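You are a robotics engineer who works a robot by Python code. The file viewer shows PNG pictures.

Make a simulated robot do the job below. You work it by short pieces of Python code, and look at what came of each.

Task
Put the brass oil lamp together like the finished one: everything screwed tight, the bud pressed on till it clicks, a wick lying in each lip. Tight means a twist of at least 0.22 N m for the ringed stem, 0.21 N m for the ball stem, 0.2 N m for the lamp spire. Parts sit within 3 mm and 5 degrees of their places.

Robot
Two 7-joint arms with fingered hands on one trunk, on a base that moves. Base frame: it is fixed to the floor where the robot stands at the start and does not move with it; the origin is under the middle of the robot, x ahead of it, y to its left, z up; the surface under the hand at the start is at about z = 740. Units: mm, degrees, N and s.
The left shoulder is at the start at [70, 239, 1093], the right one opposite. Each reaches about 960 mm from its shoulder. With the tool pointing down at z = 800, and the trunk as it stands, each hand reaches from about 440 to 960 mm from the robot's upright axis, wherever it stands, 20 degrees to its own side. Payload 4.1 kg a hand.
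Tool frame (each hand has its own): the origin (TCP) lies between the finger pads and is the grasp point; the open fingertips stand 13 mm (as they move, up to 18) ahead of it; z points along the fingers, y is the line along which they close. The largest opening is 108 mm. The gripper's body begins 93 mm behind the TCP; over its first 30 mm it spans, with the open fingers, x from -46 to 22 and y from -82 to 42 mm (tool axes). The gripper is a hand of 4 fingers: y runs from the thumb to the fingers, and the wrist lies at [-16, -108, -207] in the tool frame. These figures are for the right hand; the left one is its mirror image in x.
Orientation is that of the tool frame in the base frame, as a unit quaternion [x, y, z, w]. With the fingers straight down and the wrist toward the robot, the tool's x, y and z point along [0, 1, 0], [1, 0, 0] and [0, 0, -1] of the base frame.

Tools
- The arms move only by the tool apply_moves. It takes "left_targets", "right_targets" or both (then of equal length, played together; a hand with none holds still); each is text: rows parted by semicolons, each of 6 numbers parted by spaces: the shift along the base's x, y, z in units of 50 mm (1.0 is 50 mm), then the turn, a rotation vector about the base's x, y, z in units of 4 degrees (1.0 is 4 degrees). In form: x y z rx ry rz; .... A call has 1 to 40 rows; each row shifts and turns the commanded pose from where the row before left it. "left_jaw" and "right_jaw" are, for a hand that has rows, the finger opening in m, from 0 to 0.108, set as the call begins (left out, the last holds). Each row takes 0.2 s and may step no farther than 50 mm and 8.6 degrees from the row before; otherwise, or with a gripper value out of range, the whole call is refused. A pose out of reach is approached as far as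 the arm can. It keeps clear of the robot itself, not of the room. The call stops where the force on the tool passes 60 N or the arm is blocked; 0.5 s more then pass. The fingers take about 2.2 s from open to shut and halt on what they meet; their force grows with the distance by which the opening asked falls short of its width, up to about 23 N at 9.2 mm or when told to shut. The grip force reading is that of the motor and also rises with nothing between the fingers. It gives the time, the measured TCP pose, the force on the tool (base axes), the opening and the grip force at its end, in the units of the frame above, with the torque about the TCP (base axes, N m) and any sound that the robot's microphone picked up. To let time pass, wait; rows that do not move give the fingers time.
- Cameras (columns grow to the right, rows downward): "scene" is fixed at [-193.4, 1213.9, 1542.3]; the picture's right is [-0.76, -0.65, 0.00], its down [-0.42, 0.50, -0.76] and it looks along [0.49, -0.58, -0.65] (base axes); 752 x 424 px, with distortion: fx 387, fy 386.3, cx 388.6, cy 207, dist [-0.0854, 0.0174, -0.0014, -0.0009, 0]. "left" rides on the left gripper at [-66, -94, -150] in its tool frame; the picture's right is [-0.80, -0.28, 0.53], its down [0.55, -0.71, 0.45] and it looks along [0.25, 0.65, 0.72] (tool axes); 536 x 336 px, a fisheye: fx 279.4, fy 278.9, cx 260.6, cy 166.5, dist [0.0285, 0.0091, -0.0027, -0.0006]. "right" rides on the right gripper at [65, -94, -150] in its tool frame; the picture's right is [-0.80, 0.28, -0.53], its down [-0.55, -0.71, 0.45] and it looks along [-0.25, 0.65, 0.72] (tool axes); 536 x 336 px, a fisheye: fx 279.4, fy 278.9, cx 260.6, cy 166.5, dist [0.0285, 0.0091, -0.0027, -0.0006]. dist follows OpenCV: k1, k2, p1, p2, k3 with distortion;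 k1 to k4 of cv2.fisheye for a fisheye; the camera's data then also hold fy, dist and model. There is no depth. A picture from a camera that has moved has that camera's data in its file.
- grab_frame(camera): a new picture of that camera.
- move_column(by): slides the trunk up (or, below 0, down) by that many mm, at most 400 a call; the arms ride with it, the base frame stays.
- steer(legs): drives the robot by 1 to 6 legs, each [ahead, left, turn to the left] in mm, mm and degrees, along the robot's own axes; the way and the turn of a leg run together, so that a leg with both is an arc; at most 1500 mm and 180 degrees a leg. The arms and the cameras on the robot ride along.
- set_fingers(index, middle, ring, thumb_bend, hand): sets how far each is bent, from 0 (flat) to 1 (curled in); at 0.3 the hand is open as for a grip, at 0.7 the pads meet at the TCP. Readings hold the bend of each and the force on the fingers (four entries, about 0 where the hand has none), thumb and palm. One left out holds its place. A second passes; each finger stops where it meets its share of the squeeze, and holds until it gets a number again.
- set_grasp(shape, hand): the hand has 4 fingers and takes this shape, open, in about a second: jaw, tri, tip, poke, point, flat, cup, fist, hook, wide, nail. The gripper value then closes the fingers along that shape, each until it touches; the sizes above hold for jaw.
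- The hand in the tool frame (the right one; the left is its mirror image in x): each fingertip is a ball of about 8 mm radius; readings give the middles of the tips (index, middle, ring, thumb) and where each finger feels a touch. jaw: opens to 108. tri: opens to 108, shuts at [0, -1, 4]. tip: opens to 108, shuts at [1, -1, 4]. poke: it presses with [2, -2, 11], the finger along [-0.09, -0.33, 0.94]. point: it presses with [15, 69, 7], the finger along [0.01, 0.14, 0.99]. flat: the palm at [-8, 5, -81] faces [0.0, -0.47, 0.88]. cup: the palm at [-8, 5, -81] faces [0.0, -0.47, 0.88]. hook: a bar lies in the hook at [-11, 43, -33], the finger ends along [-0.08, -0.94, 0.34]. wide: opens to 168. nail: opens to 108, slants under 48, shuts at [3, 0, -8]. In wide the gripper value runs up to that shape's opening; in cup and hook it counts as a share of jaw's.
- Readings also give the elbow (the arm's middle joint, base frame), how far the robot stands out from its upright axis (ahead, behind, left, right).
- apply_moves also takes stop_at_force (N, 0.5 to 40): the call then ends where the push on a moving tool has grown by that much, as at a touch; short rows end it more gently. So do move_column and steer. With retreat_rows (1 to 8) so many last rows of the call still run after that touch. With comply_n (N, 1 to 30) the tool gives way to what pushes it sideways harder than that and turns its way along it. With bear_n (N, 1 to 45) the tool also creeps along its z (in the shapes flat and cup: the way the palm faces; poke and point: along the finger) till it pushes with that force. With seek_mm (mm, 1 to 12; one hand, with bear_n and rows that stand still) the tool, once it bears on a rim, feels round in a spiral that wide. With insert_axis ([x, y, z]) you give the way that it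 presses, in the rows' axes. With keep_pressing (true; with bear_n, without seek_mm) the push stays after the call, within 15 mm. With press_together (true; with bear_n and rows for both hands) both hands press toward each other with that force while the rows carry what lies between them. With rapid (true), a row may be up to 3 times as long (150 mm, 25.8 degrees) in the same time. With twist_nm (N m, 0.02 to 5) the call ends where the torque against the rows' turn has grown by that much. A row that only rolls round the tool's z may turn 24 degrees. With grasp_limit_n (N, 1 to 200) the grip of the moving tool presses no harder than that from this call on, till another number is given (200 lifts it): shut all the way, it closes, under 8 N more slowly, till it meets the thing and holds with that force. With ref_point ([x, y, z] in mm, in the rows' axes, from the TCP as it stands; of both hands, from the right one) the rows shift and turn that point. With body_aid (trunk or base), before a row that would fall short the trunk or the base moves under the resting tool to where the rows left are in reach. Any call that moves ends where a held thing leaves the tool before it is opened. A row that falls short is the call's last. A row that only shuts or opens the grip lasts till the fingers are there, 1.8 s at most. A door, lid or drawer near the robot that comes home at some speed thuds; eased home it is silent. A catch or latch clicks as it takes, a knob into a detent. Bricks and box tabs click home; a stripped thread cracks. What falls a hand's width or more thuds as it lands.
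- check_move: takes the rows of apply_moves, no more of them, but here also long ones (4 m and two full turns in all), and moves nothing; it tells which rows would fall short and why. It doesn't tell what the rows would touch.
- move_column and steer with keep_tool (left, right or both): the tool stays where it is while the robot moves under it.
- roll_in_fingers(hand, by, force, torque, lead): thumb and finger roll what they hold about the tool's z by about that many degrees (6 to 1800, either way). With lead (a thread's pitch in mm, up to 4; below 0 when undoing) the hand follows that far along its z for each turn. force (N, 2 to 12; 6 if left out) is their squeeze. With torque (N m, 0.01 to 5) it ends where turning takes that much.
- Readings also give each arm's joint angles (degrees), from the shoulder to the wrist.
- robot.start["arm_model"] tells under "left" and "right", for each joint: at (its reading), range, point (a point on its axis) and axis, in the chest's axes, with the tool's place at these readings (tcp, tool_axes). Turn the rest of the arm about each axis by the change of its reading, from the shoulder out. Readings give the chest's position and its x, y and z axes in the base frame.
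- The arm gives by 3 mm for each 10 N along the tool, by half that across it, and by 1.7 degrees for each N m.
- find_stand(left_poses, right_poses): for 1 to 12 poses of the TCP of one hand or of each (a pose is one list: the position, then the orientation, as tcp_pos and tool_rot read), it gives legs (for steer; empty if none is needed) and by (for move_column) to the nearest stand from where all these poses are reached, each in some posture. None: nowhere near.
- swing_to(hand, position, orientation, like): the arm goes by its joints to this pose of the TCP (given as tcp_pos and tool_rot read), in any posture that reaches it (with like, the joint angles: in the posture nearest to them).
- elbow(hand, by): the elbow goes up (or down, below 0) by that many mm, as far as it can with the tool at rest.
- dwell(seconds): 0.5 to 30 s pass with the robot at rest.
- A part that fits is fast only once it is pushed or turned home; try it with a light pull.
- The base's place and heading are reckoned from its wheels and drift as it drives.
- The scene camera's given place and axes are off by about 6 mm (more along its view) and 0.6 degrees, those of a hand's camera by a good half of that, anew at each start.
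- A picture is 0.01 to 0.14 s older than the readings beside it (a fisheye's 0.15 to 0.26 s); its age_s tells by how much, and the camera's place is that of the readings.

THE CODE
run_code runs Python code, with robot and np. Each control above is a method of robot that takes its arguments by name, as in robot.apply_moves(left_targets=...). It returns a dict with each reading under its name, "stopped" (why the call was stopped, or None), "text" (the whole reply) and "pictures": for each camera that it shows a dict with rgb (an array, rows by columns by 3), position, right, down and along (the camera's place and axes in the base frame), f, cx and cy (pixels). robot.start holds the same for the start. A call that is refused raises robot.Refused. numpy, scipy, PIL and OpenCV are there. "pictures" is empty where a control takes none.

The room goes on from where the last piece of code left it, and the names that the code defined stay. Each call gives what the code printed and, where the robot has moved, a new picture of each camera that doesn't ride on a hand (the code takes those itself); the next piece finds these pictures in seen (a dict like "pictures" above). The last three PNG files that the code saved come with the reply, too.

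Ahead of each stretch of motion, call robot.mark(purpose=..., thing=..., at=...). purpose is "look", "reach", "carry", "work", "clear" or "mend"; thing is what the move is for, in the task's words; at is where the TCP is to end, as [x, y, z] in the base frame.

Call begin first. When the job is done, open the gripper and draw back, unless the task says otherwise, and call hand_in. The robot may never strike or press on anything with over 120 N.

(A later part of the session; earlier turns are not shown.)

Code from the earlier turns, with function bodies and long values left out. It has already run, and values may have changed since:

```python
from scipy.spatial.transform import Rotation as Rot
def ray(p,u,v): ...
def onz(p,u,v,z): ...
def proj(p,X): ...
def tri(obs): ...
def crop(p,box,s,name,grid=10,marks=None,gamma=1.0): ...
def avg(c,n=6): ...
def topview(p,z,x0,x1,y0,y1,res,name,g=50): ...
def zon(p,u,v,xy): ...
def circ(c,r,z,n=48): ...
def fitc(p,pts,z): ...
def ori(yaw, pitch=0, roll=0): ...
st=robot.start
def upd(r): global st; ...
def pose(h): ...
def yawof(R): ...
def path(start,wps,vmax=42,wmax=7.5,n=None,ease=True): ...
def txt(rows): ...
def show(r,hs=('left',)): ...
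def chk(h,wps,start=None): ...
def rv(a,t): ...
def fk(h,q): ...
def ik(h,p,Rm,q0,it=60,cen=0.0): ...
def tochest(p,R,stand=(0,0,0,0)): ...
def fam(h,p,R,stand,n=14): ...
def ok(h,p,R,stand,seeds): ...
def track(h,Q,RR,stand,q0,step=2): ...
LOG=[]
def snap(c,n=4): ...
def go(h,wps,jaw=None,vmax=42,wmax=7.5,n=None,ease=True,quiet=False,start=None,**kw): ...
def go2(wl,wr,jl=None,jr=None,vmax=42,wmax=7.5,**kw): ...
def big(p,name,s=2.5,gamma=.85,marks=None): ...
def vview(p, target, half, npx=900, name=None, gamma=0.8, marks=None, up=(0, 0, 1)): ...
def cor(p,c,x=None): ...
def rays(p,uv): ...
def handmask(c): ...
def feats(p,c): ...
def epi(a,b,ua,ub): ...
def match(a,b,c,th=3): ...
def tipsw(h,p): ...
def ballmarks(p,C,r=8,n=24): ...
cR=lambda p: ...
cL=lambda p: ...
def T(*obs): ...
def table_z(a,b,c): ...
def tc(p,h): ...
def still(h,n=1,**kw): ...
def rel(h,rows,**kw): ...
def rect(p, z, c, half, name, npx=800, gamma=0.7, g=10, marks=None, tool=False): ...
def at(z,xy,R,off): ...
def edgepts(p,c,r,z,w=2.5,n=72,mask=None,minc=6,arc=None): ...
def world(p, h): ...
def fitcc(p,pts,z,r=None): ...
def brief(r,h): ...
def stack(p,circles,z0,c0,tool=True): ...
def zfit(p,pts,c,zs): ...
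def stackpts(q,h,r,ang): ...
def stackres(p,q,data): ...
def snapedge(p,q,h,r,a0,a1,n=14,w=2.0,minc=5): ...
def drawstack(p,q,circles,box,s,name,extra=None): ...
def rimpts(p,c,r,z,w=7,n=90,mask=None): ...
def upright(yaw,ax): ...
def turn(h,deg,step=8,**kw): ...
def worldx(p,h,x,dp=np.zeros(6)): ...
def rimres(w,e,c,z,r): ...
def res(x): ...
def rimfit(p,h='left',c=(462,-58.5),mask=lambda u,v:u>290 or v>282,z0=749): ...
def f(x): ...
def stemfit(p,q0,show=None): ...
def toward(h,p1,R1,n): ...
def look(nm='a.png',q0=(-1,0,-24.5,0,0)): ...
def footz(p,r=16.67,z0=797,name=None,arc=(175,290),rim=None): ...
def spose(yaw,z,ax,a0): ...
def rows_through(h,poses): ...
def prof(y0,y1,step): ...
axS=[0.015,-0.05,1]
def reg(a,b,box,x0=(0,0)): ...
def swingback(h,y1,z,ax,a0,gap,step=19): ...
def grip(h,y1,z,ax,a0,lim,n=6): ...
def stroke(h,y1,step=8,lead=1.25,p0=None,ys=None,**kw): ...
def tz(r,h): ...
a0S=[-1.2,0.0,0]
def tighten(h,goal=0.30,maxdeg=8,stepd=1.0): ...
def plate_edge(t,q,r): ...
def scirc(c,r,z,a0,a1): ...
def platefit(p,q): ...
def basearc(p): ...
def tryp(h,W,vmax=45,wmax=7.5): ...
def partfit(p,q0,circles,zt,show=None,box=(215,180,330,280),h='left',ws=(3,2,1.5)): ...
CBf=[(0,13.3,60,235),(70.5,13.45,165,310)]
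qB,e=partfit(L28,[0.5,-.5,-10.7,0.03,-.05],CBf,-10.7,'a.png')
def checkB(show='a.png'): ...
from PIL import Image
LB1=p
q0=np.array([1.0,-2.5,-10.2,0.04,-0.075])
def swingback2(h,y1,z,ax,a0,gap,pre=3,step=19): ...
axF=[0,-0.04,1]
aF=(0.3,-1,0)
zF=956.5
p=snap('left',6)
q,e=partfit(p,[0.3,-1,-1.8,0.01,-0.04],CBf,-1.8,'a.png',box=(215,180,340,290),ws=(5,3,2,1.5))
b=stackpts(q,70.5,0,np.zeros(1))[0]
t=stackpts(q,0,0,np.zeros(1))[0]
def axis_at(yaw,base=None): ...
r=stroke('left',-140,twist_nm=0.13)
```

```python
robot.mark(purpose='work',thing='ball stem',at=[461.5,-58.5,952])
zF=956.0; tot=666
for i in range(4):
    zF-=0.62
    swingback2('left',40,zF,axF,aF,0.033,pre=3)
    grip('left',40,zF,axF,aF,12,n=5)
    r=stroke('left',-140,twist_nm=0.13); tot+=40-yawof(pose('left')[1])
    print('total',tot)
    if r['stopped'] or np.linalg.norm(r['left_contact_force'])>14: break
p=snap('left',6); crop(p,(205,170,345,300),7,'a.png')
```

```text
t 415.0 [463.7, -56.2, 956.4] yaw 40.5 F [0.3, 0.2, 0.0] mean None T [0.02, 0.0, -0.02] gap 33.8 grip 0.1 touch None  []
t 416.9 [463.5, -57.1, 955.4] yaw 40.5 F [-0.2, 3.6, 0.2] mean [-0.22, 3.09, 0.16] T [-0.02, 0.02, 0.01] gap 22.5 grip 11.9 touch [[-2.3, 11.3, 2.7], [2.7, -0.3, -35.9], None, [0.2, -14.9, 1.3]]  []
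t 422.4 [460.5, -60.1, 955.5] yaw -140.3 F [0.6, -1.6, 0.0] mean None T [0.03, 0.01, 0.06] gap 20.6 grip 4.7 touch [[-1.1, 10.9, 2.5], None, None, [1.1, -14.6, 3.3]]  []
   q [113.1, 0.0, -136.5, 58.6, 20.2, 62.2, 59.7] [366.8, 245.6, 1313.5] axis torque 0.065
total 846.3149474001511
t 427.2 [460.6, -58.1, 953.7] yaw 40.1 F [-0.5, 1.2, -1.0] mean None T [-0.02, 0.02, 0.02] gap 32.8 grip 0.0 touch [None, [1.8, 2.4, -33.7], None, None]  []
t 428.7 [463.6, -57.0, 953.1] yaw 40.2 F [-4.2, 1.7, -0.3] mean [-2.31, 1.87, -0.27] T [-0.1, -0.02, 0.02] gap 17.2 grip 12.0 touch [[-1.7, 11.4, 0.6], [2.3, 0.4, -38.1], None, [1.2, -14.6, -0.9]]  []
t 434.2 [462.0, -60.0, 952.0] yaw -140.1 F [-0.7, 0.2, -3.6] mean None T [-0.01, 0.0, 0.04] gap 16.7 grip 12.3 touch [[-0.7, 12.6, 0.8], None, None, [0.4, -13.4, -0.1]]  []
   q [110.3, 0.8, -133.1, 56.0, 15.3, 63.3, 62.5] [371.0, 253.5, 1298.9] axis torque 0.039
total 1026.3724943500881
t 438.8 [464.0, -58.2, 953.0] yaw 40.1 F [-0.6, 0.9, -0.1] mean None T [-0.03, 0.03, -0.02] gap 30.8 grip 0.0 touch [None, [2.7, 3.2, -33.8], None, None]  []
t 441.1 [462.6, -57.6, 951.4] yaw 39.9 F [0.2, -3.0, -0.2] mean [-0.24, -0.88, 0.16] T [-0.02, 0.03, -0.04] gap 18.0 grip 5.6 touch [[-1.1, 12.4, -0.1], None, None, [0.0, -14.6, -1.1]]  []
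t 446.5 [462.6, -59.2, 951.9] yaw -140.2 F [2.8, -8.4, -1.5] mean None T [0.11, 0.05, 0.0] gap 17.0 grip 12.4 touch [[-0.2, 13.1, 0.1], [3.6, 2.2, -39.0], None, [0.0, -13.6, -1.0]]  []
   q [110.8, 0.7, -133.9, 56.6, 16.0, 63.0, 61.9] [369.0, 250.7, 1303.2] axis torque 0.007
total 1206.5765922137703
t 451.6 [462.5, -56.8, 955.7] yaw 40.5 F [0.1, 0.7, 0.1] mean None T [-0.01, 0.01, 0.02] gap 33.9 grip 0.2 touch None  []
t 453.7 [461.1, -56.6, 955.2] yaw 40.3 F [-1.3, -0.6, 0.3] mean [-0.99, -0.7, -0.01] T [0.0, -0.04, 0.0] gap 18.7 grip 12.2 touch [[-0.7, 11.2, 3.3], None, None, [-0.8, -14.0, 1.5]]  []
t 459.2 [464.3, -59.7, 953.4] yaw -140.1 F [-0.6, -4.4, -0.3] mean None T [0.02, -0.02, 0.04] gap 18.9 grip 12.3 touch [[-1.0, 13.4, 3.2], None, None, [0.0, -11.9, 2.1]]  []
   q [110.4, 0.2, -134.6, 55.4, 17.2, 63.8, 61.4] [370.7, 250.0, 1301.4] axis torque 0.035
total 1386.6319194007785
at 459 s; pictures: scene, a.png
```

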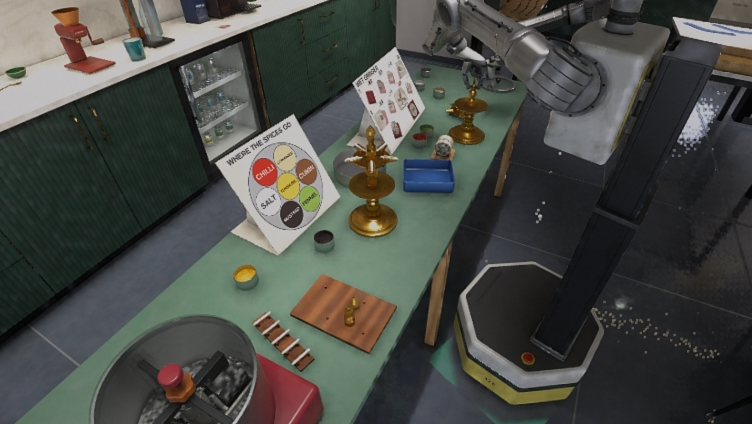

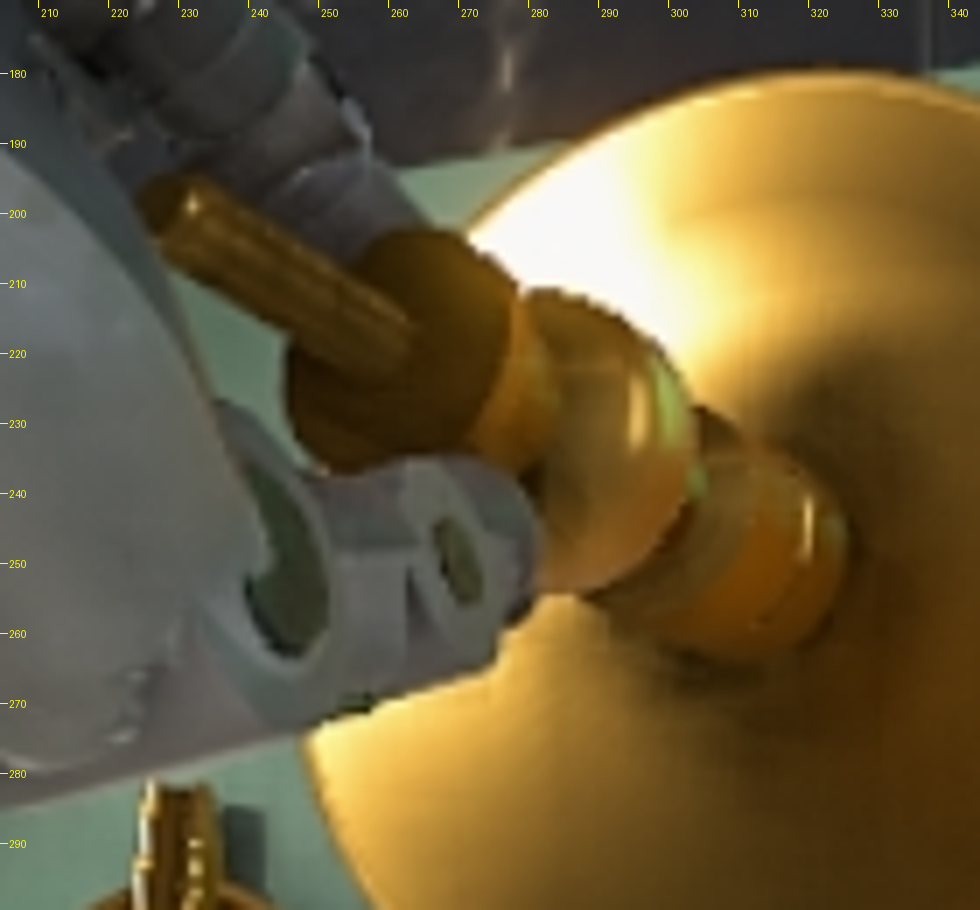

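```python
zF=953.0
swingback2('left',40,zF,axF,aF,0.033,pre=3)
grip('left',40,zF,axF,aF,14,n=5)
r=stroke('left',-140,step=5.2,twist_nm=0.11); tot+=40-yawof(pose('left')[1]); print(tot, r['left_finger forces'])
p=snap('left',6); crop(p,(205,170,345,300),7,'a.png')
```

```text
t 464.3 [463.1, -56.8, 954.8] yaw 40.0 F [0.3, 0.2, 0.6] mean None T [0.02, 0.03, 0.01] gap 33.8 grip 0.2 touch None  []
t 466.6 [463.3, -57.3, 953.2] yaw 39.9 F [-2.5, 0.9, -0.8] mean [-1.08, 0.83, 0.16] T [0.0, 0.03, -0.01] gap 21.3 grip 6.5 touch [[0.3, 10.2, 3.9], None, None, [0.2, -14.7, 1.8]]  []
t 472.0 [463.1, -59.0, 952.4] yaw -63.4 F [1.9, -0.6, -1.1] mean None T [0.04, 0.02, 0.12] gap 22.2 grip 14.0 touch [[-0.7, 12.3, 2.1], None, None, [1.5, -14.3, 1.0]] stopped in row 22 (left hand): the torque grew by the amount asked; the commanded pose is now the measured one []
   q [104.8, 17.8, -107.7, 103.3, 46.8, -30.0, 76.9] [398.7, 357.8, 1317.0] axis torque 0.121
1490.0453296147268 [13.0, 0.0, 0.0, 0.0, 11.2, 0.0]
at 472 s; pictures: scene, a.png
```

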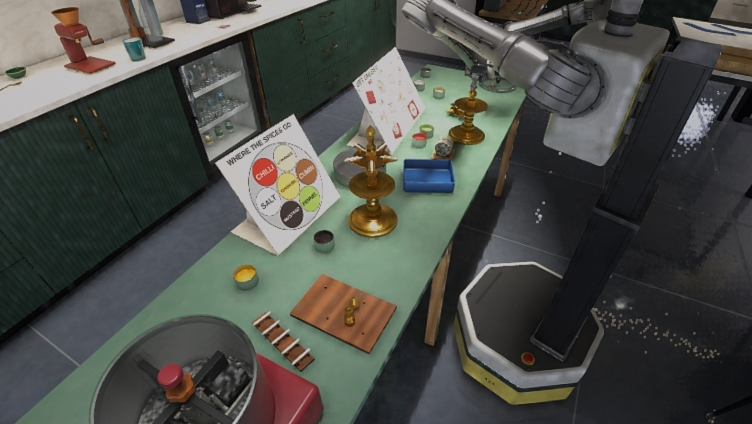

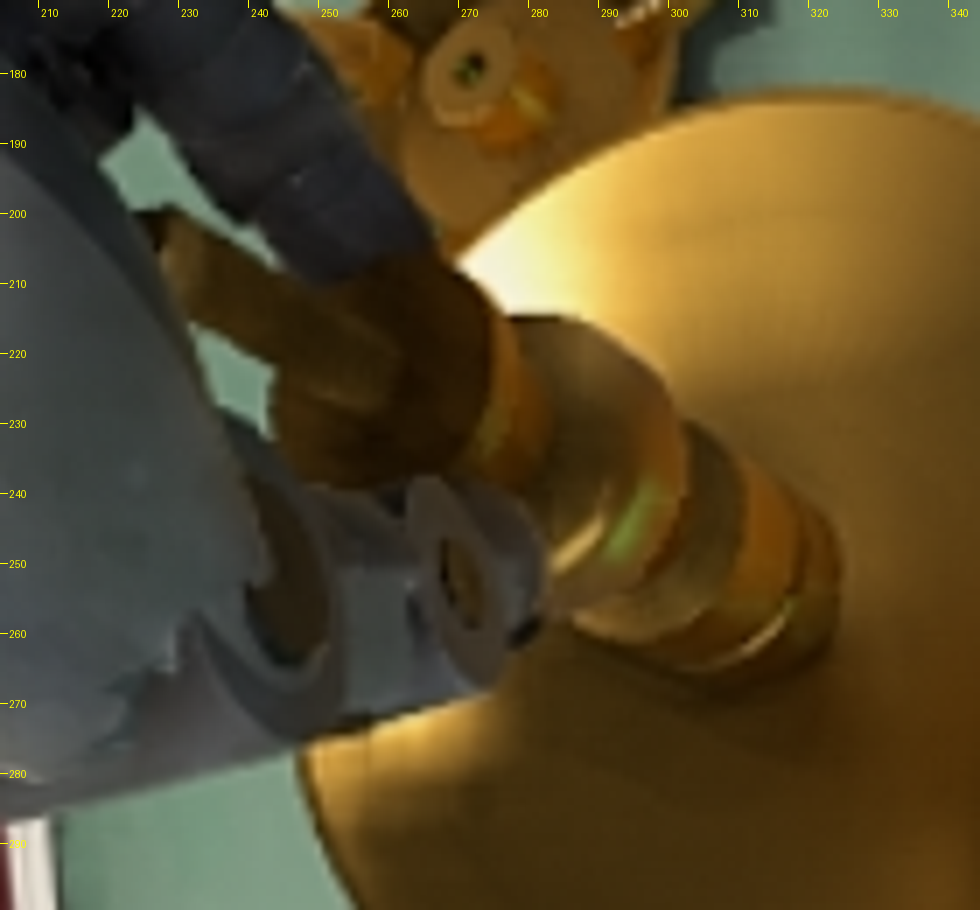

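```python
r=still('left',4,left_jaw=0.0,grasp_limit_n=200); brief(r,'left')
LB2=snap('left',6)
hist=tighten('left',goal=0.29,maxdeg=12,stepd=1.5)
brief(st,'left'); print(st['left_finger forces'],st['left_fingertips'])
```

```text
t 473.3 [463.9, -59.7, 951.7] yaw -63.4 F [3.0, 0.2, 0.1] mean [2.2, -0.1, -0.01] T [0.04, 0.03, 0.04] gap 20.1 grip 23.5 touch [[-2.4, 11.9, 2.0], None, None, [1.8, -14.2, -0.1]]  []
1.5 yaw -64.5 Tz 0.094 [2.1, 0.1, -2.2] [0.06, 0.02, 0.09] None []
3.0 yaw -66.0 Tz 0.104 [3.6, -1.5, -2.4] [0.05, 0.04, 0.1] None []
4.5 yaw -67.3 Tz 0.166 [3.6, 0.2, -2.1] [-0.01, 0.01, 0.16] None []
6.0 yaw -69.0 Tz 0.176 [3.6, 0.6, -1.9] [0.05, -0.01, 0.17] None []
7.5 yaw -70.2 Tz 0.159 [5.6, 1.1, -2.9] [0.01, 0.02, 0.15] None []
9.0 yaw -72.1 Tz 0.147 [2.5, 1.9, -3.1] [0.03, 0.01, 0.14] None []
10.5 yaw -73.6 Tz 0.114 [3.3, 0.3, -3.7] [0.03, 0.08, 0.11] None []
12.0 yaw -74.9 Tz 0.123 [4.4, -0.3, -2.1] [0.02, 0.1, 0.12] None []
t 480.5 [464.1, -59.1, 950.8] yaw -74.9 F [4.4, -0.3, -2.1] mean None T [0.02, 0.1, 0.12] gap 19.3 grip 23.2 touch [[-1.0, 12.2, 0.1], [2.6, 0.6, -38.4], None, [-0.3, -13.3, -0.9]]  []
[20.3, 4.1, 0.1, 0.1, 18.2, 0.0] [[-1.4, 14.7, 4.6], [9.3, -1.6, -64.0], [27.2, -5.5, -71.4], [0.2, -17.2, 1.9]]
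at 481 s; pictures: scene
```

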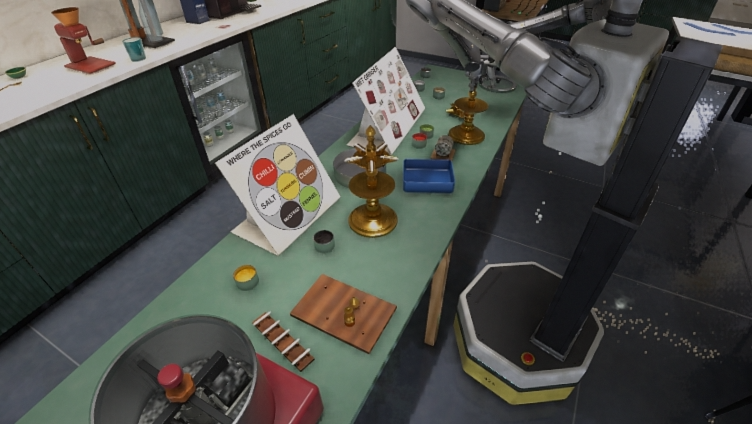

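```python
LB3=snap('left',8)
a=np.concatenate([LB2['rgb'][170:300,205:345],LB3['rgb'][170:300,205:345]],1).astype(float)
a=255*(a/255)**0.6
Image.fromarray(a.astype('uint8')).resize((a.shape[1]*6,a.shape[0]*6),Image.BICUBIC).save('a.png')
Image.fromarray(LB3['rgb'].astype('uint8')).resize((1072,672),Image.LANCZOS).save('b.png')
```

```text
at 481 s; pictures: a.png, b.png
```

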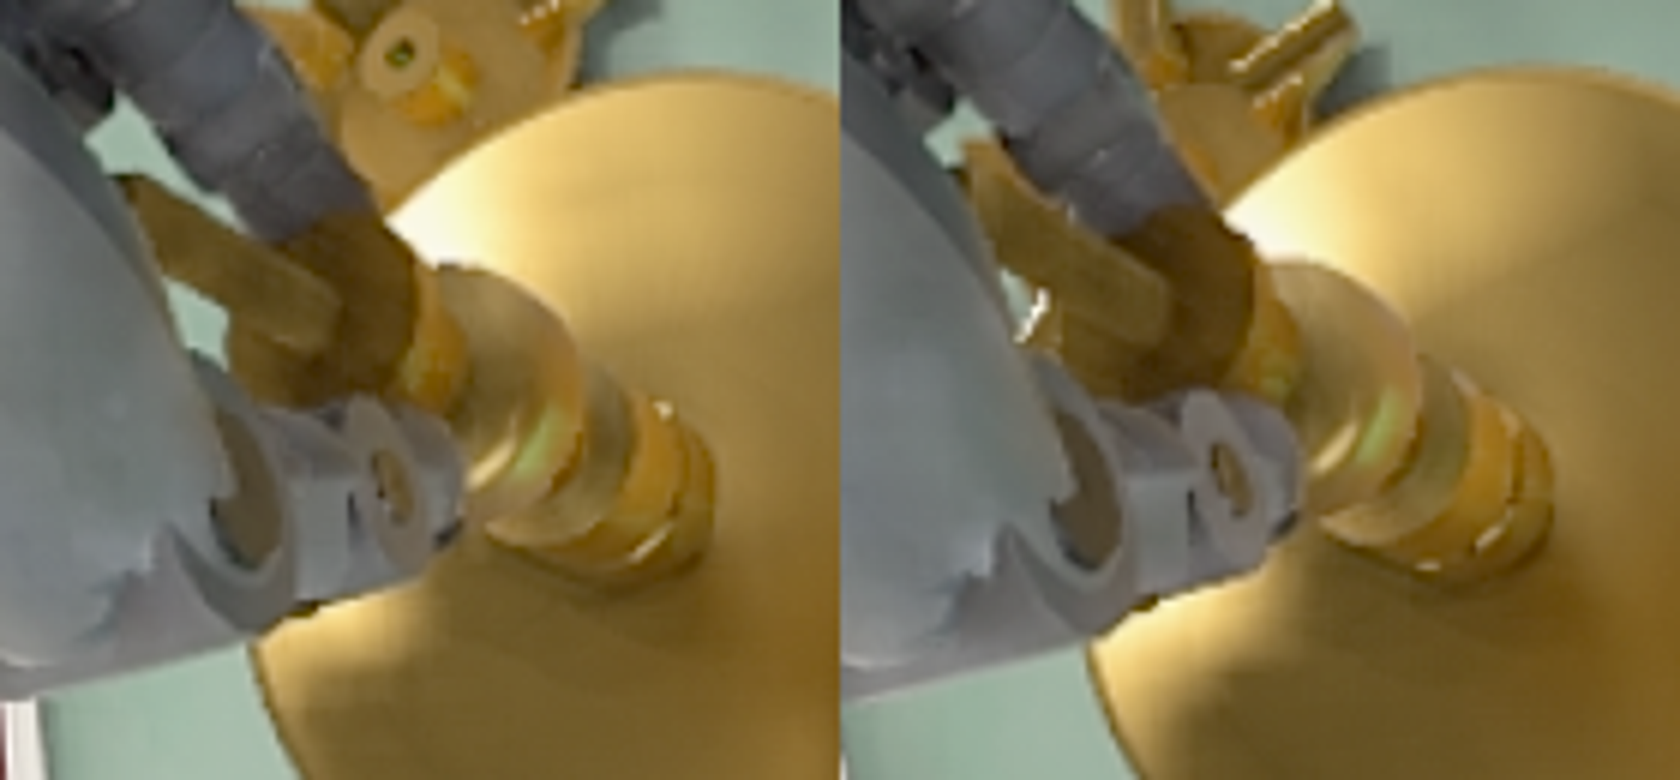

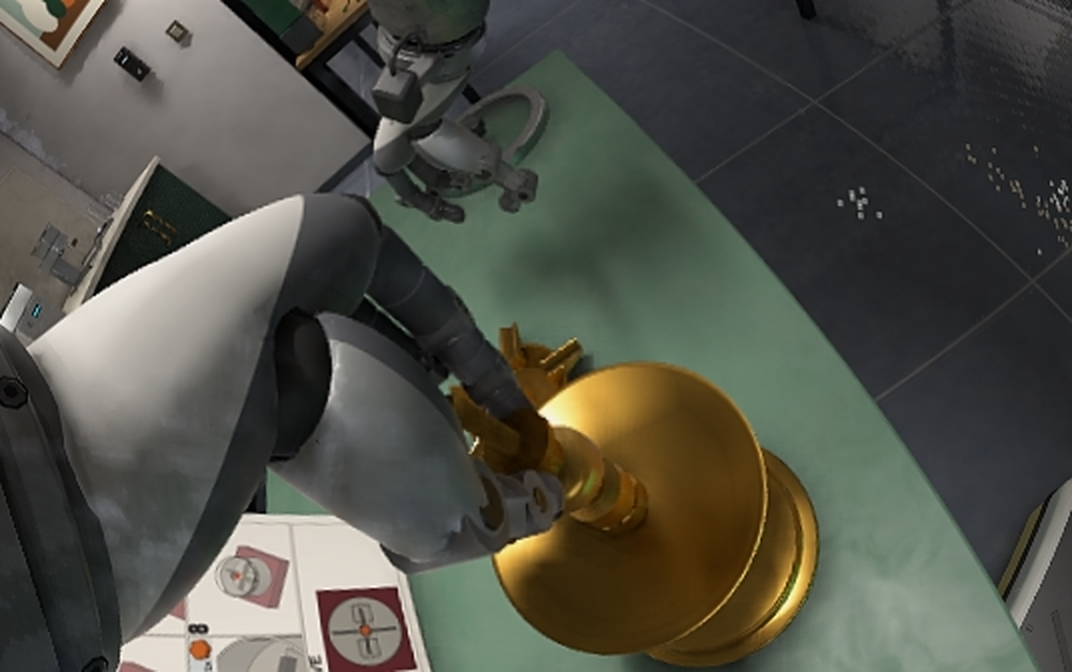

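```python
for k,v in list(globals().items()):
    if k.startswith('_'): continue
    if isinstance(v,(list,tuple,np.ndarray)) :
        try:
            a=np.array(v,float)
            if a.size<=5 and a.size>=2: print(k,a.round(3).tolist())
        except Exception: pass
```

```text
c [156.6, 885.39]
u [-0.9, -0.4, 0.0]
uv [370.0, 125.0]
F [410.8, 574.0]
b [1.331, -2.008, 68.635]
t [1.275, 1.093, -1.797]
B [231.705, 841.606, 748.0]
o [0.0, 0.0, -220.0]
q [1.275, 1.093, -1.797, 0.001, -0.044]
el [468.909, 275.433, -3.309]
stand [-30.0, 150.0, 5.0, 50.0]
bowl [586.783, -213.952, 763.696]
dome [652.575, -329.024, 755.264]
d [649.909, -325.645, 756.0]
tgt [651.899, -323.683, 754.0]
h9 [-7.739, -6.218, 12.8]
hb [-5.2, -0.5, 4.5]
studR [462.388, -61.428, 800.137]
plate [753.54, -451.966, 754.008]
h [-3.655, -11.503, 12.1]
dr [1.757, -1.777, 0.067]
c5 [-1.23, -2.4, 15.51]
STAND [-64.0, 181.0, 0.0, 110.0]
up5 [0.001, 0.001, 1.0]
q8 [0.97, 0.08, -23.697, -0.004, -0.048]
cc [407.0, 577.0]
axS [0.015, -0.05, 1.0]
bS [1.0, -3.0, 54.5]
stud [458.8, -56.1, 804.5]
ref [-1.701, -0.194, -4.957]
AX [462.5, -58.2]
AX0 [461.4, -58.7]
a0S [-1.2, 0.0, 0.0]
x0 [0.0, 0.0]
up28 [-0.005, -0.003, 1.0]
qP [-1.078, -2.07, -4.201, -0.166, -0.03]
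studP [459.499, -60.347, 894.0]
axP [-0.16, -0.028, 1.0]
bP [-2.9, -2.3, 5.0]
cS [199.4, 885.43]
tB [156.366, 884.549, 812.519]
dn [0.0, -0.044, 0.999]
q26 [0.881, -0.375, -7.293, 0.017, -0.04]
qB [-0.046, -0.444, -10.674, 0.049, -0.069]
bB [3.402, -5.293, 59.575]
axB [0.037, -0.066, 1.0]
studB [461.8, -57.6, 895.5]
rim28 [463.56, -56.36, 65.73]
off [-0.209, -0.206]
q0 [1.0, -2.5, -10.2, 0.04, -0.075]
axF [0.0, -0.04, 1.0]
aF [0.3, -1.0, 0.0]
at 481 s; pictures: none, as the robot has not moved
```

```python
robot.mark(purpose='reach',thing='ball stem',at=[462,-58,928])
still('left',3,left_jaw=0.036)
P1,R1=spose(-45,968,axS,(-2,0,0)); P2,R2=spose(-25,986,axS,(-4,0,0))
r=go('left',[(P1,R1),(P2,R2)],vmax=14,wmax=8,quiet=True); brief(r,'left')
r=upd(robot.set_grasp(shape='tri',hand='left')); brief(r,'left'); print(r['left_fingertips'])
P3,R3=spose(-25,928.5,axS,a0S)
r=go('left',[(P3,R3)],jaw=0.052,vmax=12,quiet=True); brief(r,'left'); print(r['left_fingertips'])
p=snap('left',6); LB4=p
q,e=partfit(p,[-1.2,0,-24.5,0.015,-0.05],CBf,-24.5,'a.png',box=(195,160,340,290),ws=(5,3,2,1.5)); print(q.round(3),e, stackpts(q,28,0,np.zeros(1))[0].round(1))
```

```text
t 485.3 [463.6, -54.9, 987.8] yaw -25.0 F [-0.2, 0.2, 0.5] mean None T [-0.01, -0.01, 0.0] gap 38.4 grip 0.0 touch None  []
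t 486.2 [463.6, -54.9, 987.9] yaw -25.2 F [0.2, 0.6, -1.0] mean None T [-0.06, 0.02, 0.02] gap 102.5 grip 0.1 touch None  []
[[-9.3, 60.6, 3.6], [10.4, 55.6, 4.1], [28.0, -8.1, -59.2], [7.5, -59.9, 2.3]]
t 488.1 [464.1, -56.0, 928.8] yaw -25.1 F [0.0, 0.1, -0.1] mean None T [-0.01, -0.01, 0.03] gap 52.1 grip 0.0 touch None  []
[[-8.6, 33.8, 5.2], [10.3, 34.1, 4.7], [27.5, -8.8, -59.1], [2.2, -33.2, 3.4]]
[-1.0830e+00  2.5790e+00 -2.4499e+01  9.0000e-03 -6.2000e-02] 0.19 [-0.8  0.8  3.4]
at 488 s; pictures: scene, a.png
```

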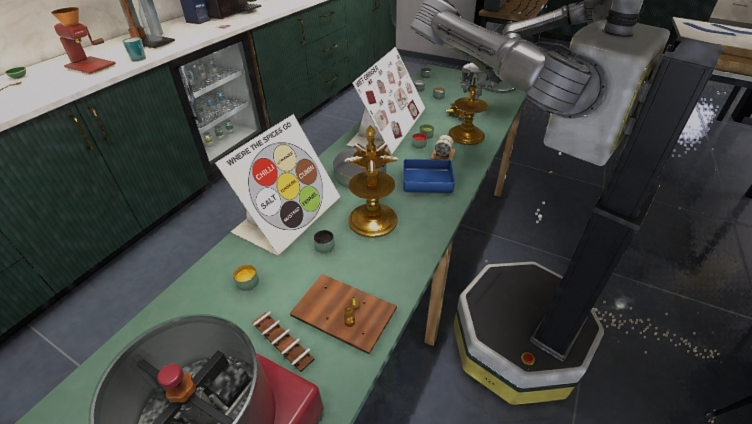

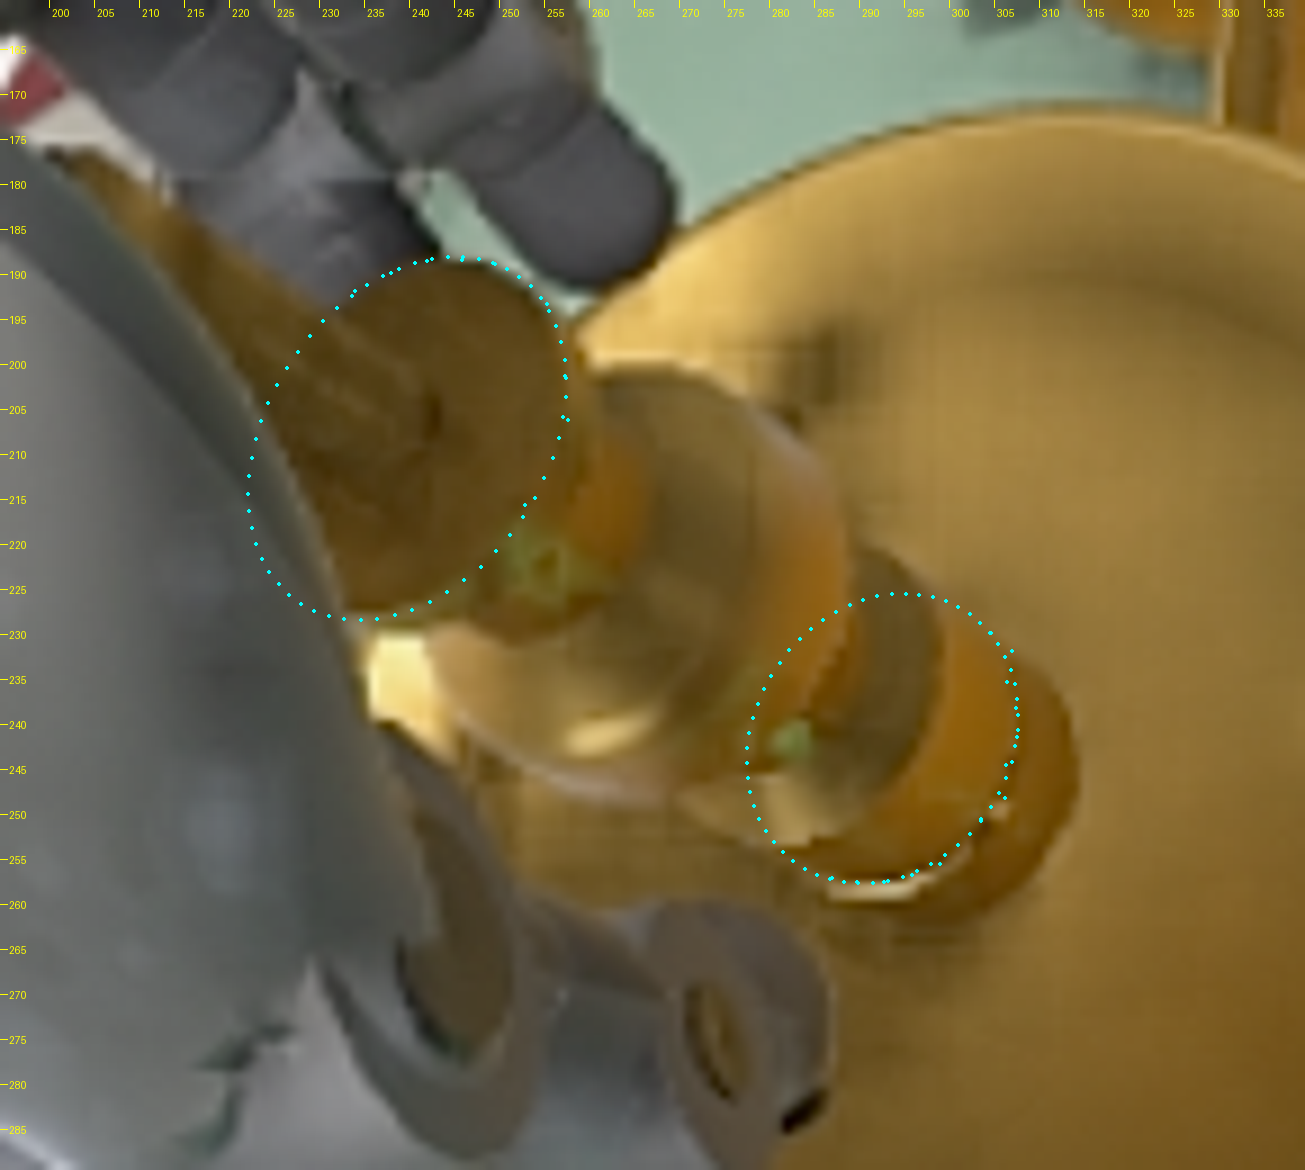

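```python
robot.mark(purpose='work',thing='ball stem',at=[464,-56,928.5])
r=still('left',8,left_jaw=0.0,grasp_limit_n=200); brief(r,'left'); print(r['left_finger forces'])
hist=tighten('left',goal=0.29,maxdeg=12,stepd=1.5)
brief(st,'left'); print(st['left_finger forces'],st['left_fingertips'])
```

```text
t 491.0 [464.1, -55.9, 929.0] yaw -25.1 F [0.6, 1.4, -0.2] mean [0.43, 0.36, -0.08] T [0.0, -0.02, -0.02] gap 22.1 grip 22.7 touch [[-7.6, 13.8, 2.9], [6.7, 11.9, 3.6], None, [1.1, -16.4, 3.1]]  []
[10.9, 8.9, 0.0, 0.1, 18.9, 0.1]
1.5 yaw -26.5 Tz 0.081 [2.1, 2.6, 0.0] [-0.01, -0.03, 0.08] None []
3.0 yaw -27.7 Tz 0.084 [0.5, 1.8, 0.6] [0.0, -0.02, 0.08] None []
4.5 yaw -29.2 Tz 0.156 [0.7, 3.0, 0.9] [-0.03, 0.02, 0.15] None []
6.0 yaw -30.7 Tz 0.178 [1.7, 4.2, 2.3] [0.04, -0.01, 0.17] None []
7.5 yaw -31.8 Tz 0.197 [1.4, 3.4, 0.8] [0.0, -0.01, 0.19] None []
9.0 yaw -33.5 Tz 0.171 [1.7, 1.8, -0.4] [-0.02, -0.07, 0.17] None []
10.5 yaw -35.1 Tz 0.202 [2.3, 3.4, 3.1] [-0.01, -0.02, 0.2] None []
12.0 yaw -36.6 Tz 0.234 [2.5, 4.2, 0.4] [0.0, -0.05, 0.23] None []
t 498.2 [463.5, -57.0, 930.1] yaw -36.6 F [2.5, 4.2, 0.4] mean None T [0.0, -0.05, 0.23] gap 22.2 grip 22.7 touch [[-7.8, 13.7, 4.3], [6.8, 12.3, 4.4], None, [-0.4, -15.8, 3.0]]  []
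[12.6, 10.4, 0.0, 0.0, 19.5, 0.0] [[-8.8, 19.6, 4.0], [10.3, 14.8, 3.5], [27.3, -4.4, -71.3], [1.2, -20.8, 2.9]]
at 498 s; pictures: scene
```

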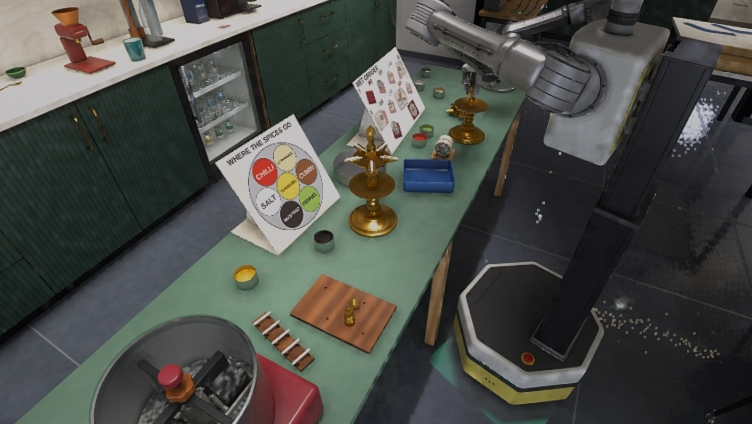

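```python
LB5=snap('left',8)
hist=tighten('left',goal=0.30,maxdeg=12,stepd=2)
brief(st,'left'); print(st['left_finger forces'],st['left_fingertips'])
LB6=snap('left',8)
a=np.concatenate([LB5['rgb'][160:290,195:335],LB6['rgb'][160:290,195:335]],1).astype(float)
a=255*(a/255)**0.6
Image.fromarray(a.astype('uint8')).resize((a.shape[1]*6,a.shape[0]*6),Image.BICUBIC).save('a.png')
```

```text
2 yaw -38.7 Tz 0.215 [2.3, 4.4, 1.1] [0.02, 0.0, 0.21] None []
4 yaw -40.5 Tz 0.249 [3.2, 2.0, 2.1] [-0.04, -0.02, 0.25] None []
6 yaw -42.3 Tz 0.285 [4.6, 2.4, 2.0] [0.03, -0.04, 0.29] None []
8 yaw -44.4 Tz 0.285 [2.6, 3.5, 2.3] [-0.01, -0.08, 0.28] None []
10 yaw -46.4 Tz 0.320 [5.6, 4.1, 2.2] [0.01, -0.03, 0.32] None []
t 502.7 [465.2, -55.7, 928.8] yaw -46.4 F [5.6, 4.1, 2.2] mean None T [0.01, -0.03, 0.32] gap 21.9 grip 23.3 touch [[-9.3, 15.1, 3.7], [5.9, 11.5, 4.1], None, [-0.1, -16.0, 2.2]]  []
[13.3, 11.9, 0.0, 0.1, 18.5, 0.1] [[-8.8, 19.6, 4.0], [8.9, 15.5, 3.9], [27.3, -4.4, -71.3], [1.5, -20.7, 2.4]]
at 503 s; pictures: scene, a.png
```

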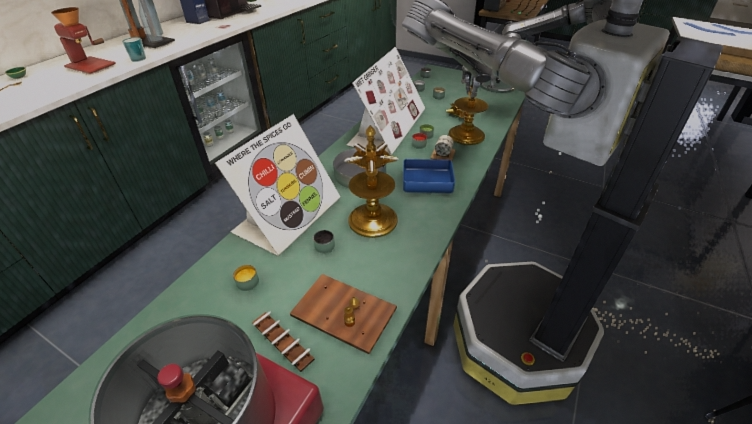

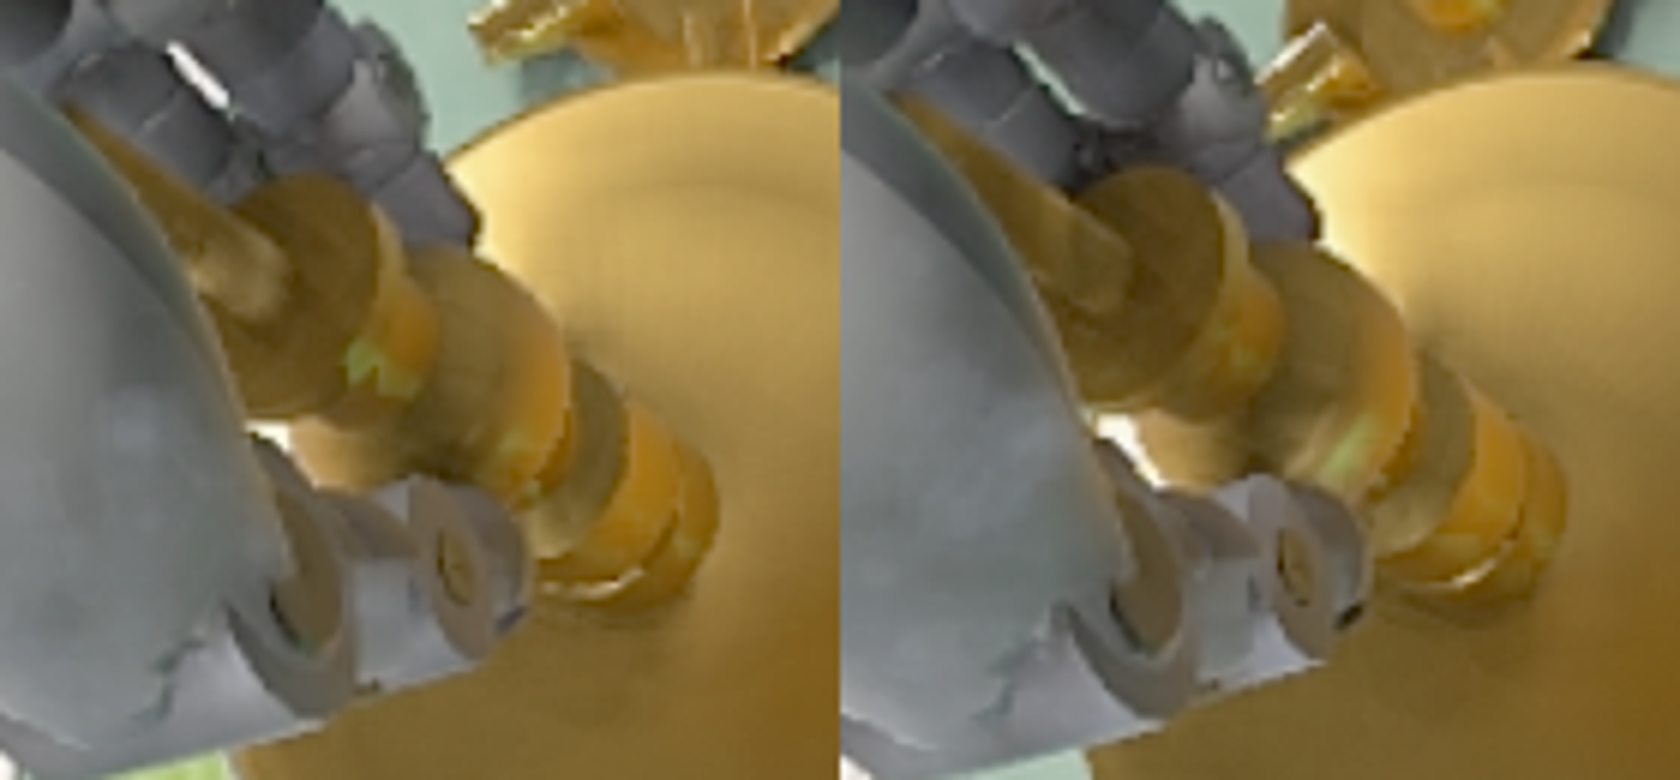

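```python
R40=snap('right',8); L30=snap('left',8)
Image.fromarray(R40['rgb'].astype('uint8')).resize((1072,672),Image.LANCZOS).save('a.png')
w=world(R40,'right'); print(proj(w,np.array([[588,-211,764.]])))
w=world(L30,'left'); print(proj(w,np.array([[588,-211,764.]])))
Image.fromarray(L30['rgb'].astype('uint8')).resize((1072,672),Image.LANCZOS).save('b.png')
print([(i,c,p.get('tcp',np.zeros(3)).round(0).tolist()) for i,(c,p) in enumerate(LOG)][-22:])
```

```text
[[ 91.12645109 185.7461999 ]]
[[294.80228401 148.46356315]]
[(63, 'right', [462.0, -62.0, 875.0]), (64, 'right', [544.0, -322.0, 849.0]), (65, 'left', [154.0, 885.0, 849.0]), (66, 'left', [157.0, 884.0, 815.0]), (67, 'left', [157.0, 884.0, 858.0]), (68, 'left', [474.0, -37.0, 985.0]), (69, 'left', [462.0, -57.0, 961.0]), (70, 'left', [462.0, -57.0, 961.0]), (71, 'left', [463.0, -59.0, 949.0]), (72, 'left', [462.0, -61.0, 949.0]), (73, 'left', [462.0, -61.0, 949.0]), (74, 'left', [461.0, -57.0, 948.0]), (75, 'left', [462.0, -59.0, 956.0]), (76, 'left', [464.0, -60.0, 953.0]), (77, 'left', [463.0, -59.0, 952.0]), (78, 'left', [464.0, -60.0, 952.0]), (79, 'left', [464.0, -59.0, 951.0]), (80, 'left', [464.0, -56.0, 929.0]), (81, 'left', [464.0, -57.0, 930.0]), (82, 'left', [465.0, -56.0, 929.0]), (83, 'right', [545.0, -323.0, 848.0]), (84, 'left', [465.0, -56.0, 929.0])]
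at 503 s; pictures: a.png, b.png
```

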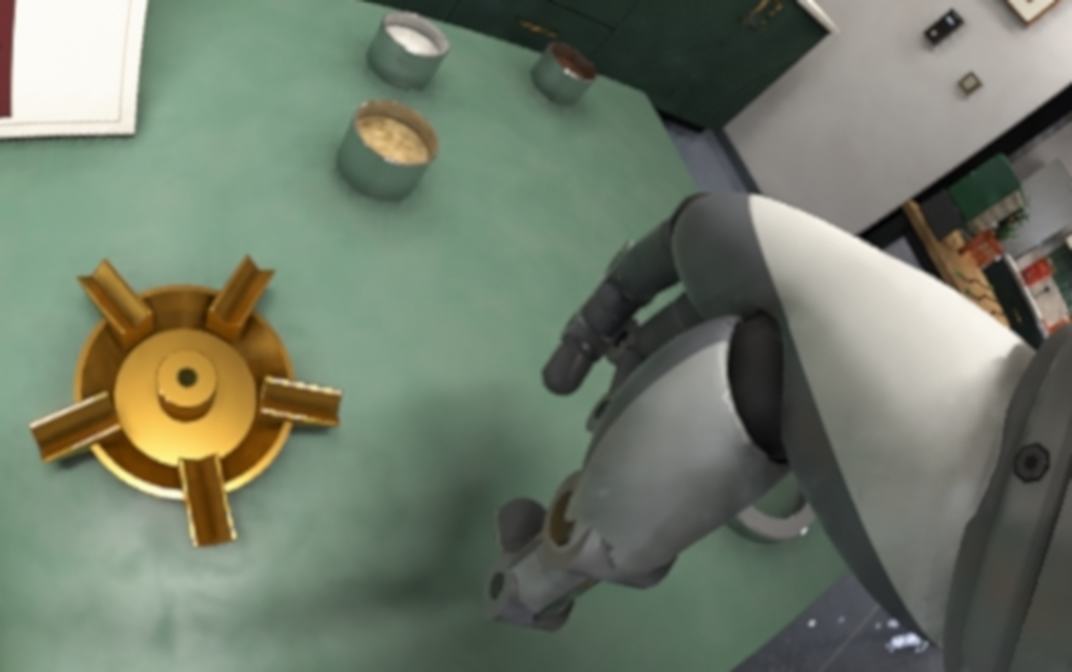

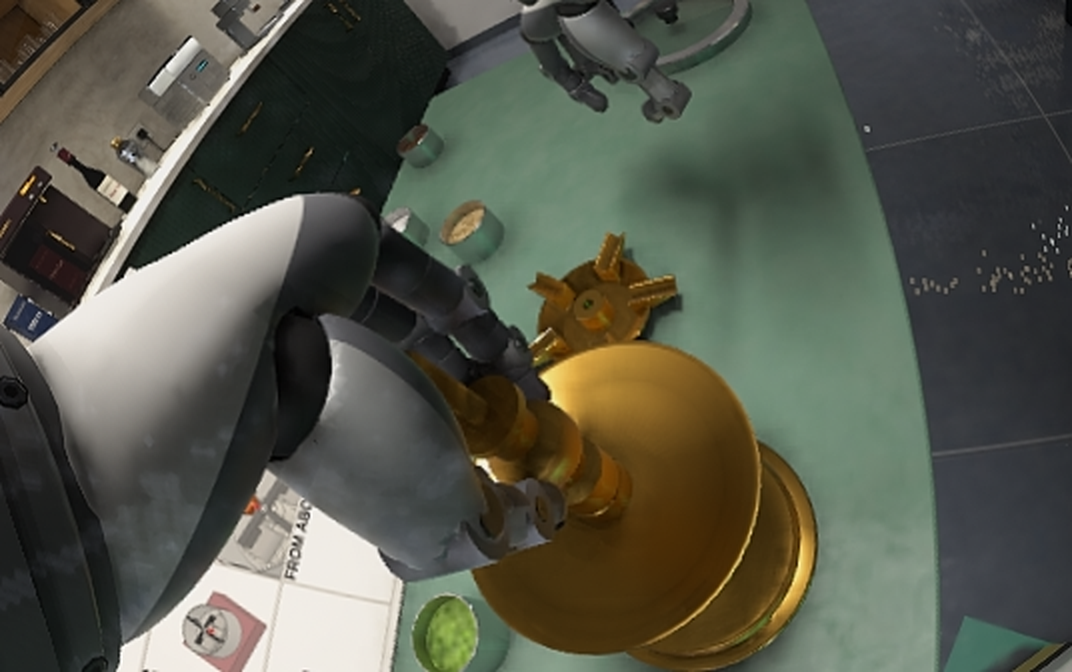

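```python
crop(R40,(10,120,180,280),6.5,'a.png')
La=LOG[70][1]
crop(La,(315,110,415,195),11,'b.png',grid=5,gamma=.7)
print(proj(world(La,'left'),np.array([[588,-211,764.]])))
```

```text
[[363.83264469 144.2030932 ]]
at 503 s; pictures: a.png, b.png
```

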